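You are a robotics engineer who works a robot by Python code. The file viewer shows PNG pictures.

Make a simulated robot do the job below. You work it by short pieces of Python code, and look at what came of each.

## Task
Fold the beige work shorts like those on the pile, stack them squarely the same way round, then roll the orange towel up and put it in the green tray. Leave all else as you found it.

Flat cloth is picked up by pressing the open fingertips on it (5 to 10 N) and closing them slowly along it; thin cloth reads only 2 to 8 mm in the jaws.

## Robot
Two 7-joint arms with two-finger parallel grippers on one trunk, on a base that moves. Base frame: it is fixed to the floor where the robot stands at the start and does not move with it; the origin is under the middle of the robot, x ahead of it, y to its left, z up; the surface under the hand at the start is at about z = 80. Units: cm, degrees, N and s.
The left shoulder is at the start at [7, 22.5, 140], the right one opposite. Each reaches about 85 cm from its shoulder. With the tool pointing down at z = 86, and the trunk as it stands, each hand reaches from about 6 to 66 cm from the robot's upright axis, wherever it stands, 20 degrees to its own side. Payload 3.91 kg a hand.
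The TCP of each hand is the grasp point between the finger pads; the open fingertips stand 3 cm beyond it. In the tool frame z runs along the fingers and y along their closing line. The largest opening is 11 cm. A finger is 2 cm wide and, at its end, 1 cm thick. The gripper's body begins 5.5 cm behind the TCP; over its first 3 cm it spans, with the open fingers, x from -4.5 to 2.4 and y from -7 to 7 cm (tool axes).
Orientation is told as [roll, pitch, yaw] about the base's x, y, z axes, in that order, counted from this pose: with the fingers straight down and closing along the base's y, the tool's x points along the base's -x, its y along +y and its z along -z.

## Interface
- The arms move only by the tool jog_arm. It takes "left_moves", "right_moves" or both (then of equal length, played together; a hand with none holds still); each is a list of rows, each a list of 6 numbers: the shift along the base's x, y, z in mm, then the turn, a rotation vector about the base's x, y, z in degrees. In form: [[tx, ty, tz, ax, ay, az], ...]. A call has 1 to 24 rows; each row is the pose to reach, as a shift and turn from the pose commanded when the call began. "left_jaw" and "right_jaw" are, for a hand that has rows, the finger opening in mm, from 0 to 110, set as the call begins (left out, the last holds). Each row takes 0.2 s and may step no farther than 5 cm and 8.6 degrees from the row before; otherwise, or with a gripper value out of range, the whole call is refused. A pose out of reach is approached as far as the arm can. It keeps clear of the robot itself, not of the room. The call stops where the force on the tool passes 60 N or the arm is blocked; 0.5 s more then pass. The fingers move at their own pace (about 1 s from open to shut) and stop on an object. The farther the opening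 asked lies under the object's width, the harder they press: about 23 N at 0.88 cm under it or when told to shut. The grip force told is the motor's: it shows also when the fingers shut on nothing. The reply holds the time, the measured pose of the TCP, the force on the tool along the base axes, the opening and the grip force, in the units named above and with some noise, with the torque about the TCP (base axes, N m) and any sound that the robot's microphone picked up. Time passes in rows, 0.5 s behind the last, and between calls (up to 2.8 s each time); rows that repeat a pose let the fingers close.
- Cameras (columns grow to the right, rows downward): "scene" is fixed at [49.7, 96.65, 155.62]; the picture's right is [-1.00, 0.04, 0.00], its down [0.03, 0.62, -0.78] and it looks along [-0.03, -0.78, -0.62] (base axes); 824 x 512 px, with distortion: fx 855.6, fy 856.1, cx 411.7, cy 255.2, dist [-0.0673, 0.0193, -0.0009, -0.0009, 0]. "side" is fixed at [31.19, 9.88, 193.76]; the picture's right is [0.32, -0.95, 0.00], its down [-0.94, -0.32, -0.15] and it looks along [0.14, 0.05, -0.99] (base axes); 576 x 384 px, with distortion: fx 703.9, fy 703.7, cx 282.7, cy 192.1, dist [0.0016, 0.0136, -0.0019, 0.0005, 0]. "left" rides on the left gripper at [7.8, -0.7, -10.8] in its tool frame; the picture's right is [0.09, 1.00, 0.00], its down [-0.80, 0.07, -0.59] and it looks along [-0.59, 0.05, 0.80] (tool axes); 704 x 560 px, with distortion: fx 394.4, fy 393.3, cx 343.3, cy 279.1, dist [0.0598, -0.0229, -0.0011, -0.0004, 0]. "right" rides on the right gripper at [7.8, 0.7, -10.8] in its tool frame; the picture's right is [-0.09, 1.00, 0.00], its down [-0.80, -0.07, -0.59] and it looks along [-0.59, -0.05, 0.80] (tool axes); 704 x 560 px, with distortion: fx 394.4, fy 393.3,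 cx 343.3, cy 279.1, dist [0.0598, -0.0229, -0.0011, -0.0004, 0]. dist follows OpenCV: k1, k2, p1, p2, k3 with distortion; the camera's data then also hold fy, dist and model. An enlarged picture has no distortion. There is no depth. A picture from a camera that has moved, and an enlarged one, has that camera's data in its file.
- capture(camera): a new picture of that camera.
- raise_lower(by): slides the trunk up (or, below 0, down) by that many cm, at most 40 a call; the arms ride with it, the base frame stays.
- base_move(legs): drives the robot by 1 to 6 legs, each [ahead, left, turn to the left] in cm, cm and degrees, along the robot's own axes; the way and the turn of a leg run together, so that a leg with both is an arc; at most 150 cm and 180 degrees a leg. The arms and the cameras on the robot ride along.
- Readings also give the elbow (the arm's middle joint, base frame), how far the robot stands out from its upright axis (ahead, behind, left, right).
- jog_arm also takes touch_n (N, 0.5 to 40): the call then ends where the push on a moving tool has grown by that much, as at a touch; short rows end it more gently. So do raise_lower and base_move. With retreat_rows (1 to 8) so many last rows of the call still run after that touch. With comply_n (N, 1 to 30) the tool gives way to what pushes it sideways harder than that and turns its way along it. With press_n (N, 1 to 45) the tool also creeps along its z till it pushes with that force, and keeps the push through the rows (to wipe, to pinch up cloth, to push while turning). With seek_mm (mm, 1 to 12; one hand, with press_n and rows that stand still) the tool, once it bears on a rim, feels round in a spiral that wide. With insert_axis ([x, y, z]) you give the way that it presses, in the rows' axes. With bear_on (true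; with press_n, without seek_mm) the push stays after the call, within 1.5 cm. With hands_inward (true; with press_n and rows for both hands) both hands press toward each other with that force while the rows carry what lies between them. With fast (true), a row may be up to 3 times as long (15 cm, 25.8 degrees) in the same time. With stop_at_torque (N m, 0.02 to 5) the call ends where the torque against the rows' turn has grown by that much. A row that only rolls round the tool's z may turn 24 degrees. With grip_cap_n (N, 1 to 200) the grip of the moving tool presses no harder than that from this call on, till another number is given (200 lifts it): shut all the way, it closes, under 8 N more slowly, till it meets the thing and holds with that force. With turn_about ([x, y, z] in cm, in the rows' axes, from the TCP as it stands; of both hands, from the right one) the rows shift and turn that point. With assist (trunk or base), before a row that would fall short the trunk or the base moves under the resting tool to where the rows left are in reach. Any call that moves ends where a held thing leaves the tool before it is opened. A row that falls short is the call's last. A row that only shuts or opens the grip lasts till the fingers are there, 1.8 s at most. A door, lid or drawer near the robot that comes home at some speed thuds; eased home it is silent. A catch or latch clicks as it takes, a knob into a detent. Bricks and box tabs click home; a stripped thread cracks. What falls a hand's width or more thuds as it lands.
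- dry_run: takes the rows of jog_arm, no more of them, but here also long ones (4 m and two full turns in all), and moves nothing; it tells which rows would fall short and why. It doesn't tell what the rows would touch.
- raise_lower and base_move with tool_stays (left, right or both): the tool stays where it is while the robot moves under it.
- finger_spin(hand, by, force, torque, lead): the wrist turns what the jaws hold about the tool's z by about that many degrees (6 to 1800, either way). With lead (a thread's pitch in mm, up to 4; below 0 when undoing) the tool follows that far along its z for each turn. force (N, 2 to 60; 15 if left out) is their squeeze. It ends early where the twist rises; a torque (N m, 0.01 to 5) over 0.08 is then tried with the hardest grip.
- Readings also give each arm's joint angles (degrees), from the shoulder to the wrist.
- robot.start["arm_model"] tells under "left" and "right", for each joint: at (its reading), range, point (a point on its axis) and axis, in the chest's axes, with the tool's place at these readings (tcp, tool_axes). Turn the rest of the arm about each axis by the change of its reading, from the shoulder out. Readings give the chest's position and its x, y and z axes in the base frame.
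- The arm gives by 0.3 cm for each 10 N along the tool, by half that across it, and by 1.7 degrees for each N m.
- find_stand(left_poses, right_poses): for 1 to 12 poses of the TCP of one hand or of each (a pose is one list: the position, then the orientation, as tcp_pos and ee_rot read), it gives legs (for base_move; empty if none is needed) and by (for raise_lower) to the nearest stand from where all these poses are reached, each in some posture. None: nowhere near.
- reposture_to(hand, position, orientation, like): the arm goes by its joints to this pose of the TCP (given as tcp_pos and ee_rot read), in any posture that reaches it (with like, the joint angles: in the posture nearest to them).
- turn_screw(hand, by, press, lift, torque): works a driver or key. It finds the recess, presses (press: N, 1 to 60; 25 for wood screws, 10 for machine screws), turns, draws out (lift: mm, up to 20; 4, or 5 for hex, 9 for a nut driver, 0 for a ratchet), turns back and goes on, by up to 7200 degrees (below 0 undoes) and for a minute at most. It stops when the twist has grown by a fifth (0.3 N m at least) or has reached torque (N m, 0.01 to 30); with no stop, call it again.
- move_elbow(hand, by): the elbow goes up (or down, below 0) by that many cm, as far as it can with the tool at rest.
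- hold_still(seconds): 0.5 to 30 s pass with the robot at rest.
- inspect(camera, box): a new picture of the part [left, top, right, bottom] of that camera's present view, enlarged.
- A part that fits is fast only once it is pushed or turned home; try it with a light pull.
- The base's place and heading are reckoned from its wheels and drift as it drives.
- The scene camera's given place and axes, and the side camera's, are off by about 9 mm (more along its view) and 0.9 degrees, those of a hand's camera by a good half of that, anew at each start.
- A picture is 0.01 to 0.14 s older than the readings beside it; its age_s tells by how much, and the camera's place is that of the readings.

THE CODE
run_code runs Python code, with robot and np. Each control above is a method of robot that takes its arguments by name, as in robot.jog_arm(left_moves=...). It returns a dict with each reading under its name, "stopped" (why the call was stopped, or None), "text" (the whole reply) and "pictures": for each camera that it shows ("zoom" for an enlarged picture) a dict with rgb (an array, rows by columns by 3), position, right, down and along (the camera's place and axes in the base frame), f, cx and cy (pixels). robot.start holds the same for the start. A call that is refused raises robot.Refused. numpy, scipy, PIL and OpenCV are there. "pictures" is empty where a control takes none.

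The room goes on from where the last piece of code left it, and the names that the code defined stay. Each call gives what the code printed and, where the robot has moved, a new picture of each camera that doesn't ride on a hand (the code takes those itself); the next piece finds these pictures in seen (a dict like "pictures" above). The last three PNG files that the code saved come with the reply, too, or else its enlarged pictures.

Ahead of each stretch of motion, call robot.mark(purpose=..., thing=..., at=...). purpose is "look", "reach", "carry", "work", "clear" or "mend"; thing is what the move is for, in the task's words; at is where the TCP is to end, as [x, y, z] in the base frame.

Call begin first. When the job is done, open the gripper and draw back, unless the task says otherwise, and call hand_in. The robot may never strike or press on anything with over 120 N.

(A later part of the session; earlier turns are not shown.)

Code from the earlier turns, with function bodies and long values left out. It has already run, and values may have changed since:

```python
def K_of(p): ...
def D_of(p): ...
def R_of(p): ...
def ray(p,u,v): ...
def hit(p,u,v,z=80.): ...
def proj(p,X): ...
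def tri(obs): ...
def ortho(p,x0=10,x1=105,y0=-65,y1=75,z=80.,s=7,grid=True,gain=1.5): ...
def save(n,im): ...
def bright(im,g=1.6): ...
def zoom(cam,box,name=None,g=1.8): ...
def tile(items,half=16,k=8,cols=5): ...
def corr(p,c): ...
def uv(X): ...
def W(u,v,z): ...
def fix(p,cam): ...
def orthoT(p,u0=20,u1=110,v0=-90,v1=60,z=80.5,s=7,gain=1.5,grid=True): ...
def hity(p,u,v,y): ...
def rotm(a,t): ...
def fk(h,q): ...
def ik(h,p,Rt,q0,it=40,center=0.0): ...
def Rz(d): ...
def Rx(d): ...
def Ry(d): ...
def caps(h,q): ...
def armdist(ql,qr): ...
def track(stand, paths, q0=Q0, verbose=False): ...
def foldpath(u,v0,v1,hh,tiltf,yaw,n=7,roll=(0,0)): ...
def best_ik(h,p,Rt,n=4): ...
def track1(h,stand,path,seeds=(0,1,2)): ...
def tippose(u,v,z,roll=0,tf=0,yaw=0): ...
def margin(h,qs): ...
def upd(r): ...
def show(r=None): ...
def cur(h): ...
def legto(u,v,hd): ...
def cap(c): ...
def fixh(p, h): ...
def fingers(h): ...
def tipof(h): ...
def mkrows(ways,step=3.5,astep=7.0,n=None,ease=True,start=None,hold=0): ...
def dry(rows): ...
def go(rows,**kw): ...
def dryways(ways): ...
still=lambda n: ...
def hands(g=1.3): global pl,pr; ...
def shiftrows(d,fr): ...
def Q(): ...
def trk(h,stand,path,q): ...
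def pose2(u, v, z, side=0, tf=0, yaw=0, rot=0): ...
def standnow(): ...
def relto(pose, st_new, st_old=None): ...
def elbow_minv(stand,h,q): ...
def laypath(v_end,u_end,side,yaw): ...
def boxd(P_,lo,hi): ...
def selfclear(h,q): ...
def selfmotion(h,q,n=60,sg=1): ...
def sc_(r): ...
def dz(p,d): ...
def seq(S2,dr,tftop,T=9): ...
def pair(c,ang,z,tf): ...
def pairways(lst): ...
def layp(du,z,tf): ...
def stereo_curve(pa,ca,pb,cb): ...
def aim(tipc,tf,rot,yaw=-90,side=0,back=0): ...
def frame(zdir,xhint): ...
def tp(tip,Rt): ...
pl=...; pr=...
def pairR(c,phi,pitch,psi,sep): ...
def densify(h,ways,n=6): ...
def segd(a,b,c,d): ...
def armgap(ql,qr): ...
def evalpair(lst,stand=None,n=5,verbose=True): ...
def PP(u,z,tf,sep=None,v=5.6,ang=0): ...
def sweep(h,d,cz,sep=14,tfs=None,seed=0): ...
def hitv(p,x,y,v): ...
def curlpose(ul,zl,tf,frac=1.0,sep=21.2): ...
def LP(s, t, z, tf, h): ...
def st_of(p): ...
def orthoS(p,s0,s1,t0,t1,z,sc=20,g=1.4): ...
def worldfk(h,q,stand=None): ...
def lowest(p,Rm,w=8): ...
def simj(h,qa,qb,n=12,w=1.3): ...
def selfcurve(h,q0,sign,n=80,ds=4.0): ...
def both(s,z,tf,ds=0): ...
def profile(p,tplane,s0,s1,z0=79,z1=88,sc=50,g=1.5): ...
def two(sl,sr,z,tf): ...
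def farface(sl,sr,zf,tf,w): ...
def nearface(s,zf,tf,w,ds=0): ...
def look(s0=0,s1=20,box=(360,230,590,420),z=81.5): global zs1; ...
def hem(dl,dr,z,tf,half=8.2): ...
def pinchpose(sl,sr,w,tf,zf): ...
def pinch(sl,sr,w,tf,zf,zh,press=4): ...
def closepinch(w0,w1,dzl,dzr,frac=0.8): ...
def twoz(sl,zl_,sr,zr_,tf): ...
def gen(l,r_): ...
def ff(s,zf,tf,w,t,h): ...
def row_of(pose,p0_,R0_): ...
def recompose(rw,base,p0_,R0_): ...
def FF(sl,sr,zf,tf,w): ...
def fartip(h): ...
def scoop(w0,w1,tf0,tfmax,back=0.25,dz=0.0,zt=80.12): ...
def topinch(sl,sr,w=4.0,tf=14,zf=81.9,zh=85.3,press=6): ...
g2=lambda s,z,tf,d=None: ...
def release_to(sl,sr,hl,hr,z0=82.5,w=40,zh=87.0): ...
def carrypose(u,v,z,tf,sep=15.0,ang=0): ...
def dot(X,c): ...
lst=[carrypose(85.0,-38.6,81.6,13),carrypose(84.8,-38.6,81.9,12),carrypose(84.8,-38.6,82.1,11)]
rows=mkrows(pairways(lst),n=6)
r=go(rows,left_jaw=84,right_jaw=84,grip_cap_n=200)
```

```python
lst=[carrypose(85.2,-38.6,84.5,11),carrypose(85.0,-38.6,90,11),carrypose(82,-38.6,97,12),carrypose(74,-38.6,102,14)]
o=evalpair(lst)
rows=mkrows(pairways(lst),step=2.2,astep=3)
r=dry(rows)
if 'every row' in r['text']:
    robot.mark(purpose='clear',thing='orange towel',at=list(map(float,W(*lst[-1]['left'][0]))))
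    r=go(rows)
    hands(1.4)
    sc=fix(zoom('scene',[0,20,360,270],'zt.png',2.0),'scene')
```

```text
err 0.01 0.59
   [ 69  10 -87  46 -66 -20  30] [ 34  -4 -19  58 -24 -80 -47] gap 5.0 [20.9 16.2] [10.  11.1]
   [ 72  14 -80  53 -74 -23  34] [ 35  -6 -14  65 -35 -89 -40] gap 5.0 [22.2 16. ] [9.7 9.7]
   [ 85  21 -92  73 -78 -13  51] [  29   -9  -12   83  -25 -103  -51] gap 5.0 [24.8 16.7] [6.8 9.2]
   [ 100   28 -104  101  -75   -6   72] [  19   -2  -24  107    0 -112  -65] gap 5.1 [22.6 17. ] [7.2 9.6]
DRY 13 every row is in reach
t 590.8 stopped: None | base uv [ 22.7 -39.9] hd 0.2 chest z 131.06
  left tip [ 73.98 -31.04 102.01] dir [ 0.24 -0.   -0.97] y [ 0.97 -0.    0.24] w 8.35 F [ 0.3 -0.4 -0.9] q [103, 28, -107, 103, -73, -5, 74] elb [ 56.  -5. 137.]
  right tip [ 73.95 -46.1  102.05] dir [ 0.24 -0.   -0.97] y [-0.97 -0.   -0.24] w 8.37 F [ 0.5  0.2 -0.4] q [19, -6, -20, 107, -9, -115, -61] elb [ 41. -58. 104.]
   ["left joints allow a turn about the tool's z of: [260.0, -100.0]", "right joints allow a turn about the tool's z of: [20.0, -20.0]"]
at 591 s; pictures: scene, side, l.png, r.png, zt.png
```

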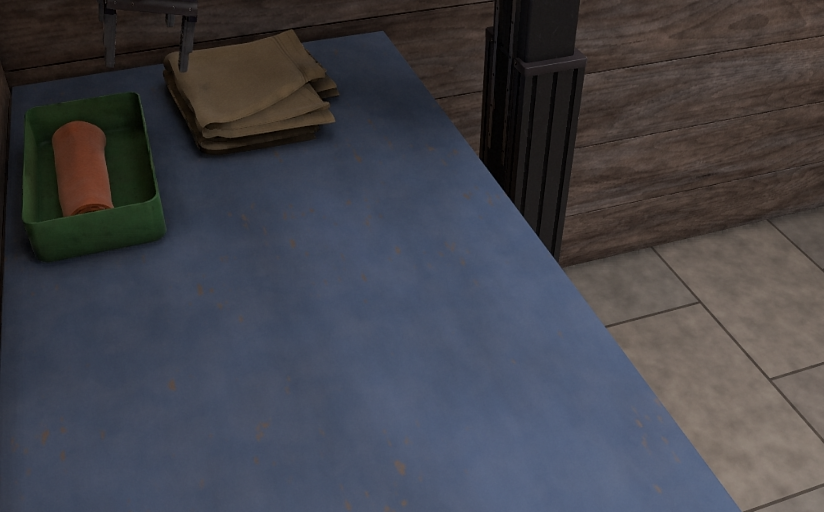

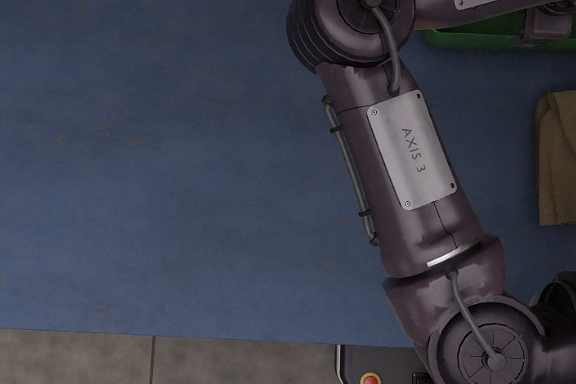

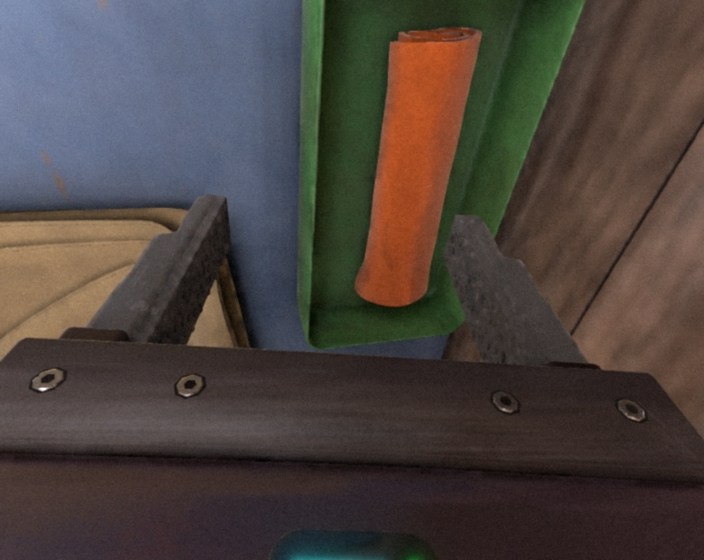

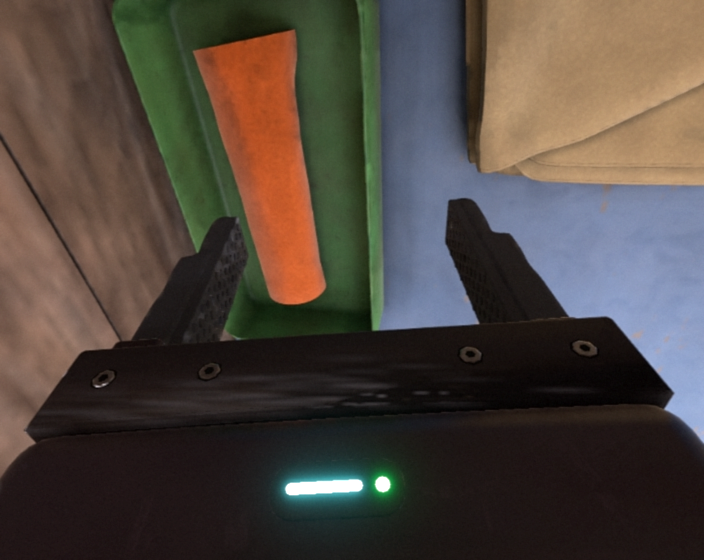

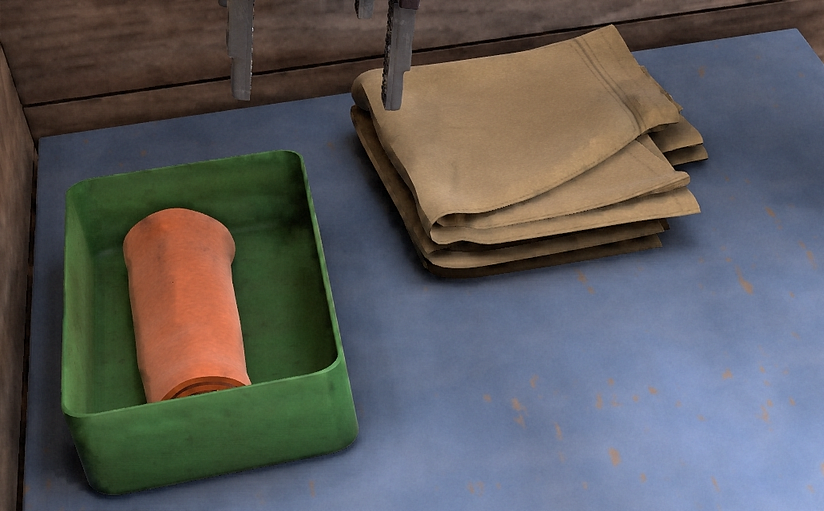

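```python
save('o.png',np.hstack([orthoT(pl,68,100,-58,-18,z=83,s=12,gain=1.4),orthoT(pr,68,100,-58,-18,z=83,s=12,gain=1.4)]))
z=zoom('left',[350,0,520,120],'zl.png',1.5)
z=zoom('scene',[150,15,350,165],'zp.png',2.0)
```

```text
at 591 s; pictures: o.png, zl.png, zp.png
```

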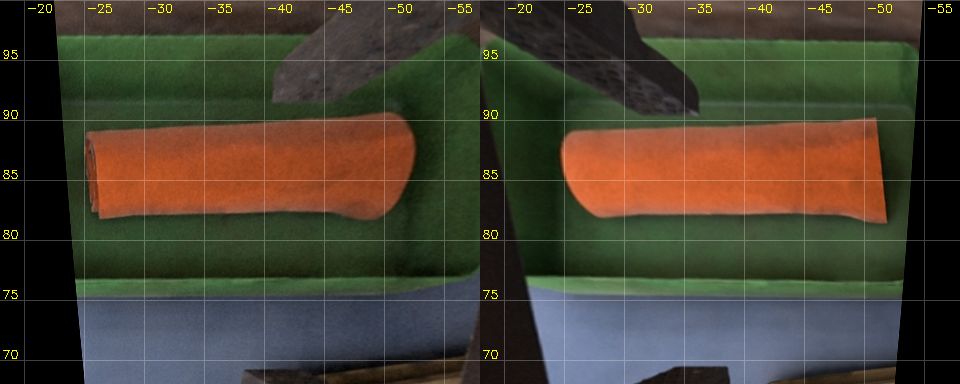

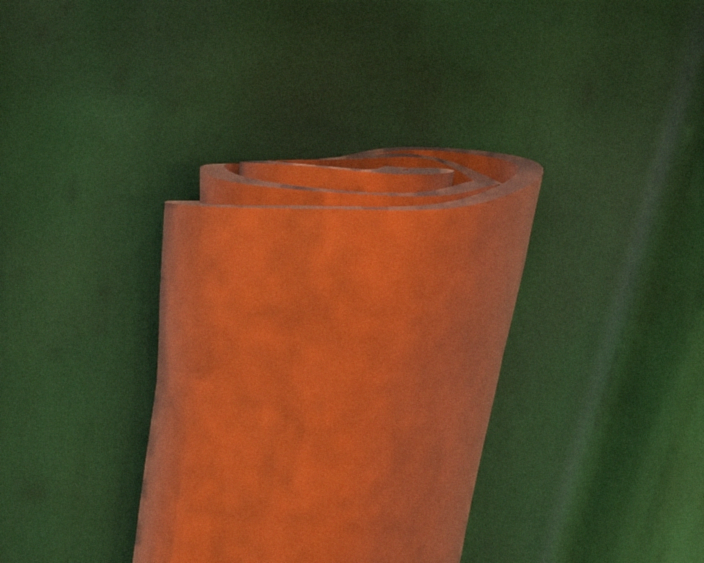

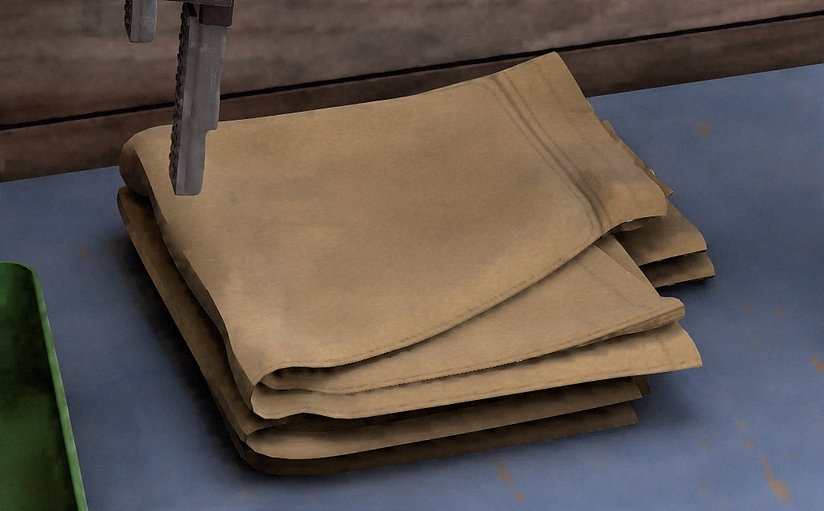

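Request:
hand_in()

```text
Handed in.
```

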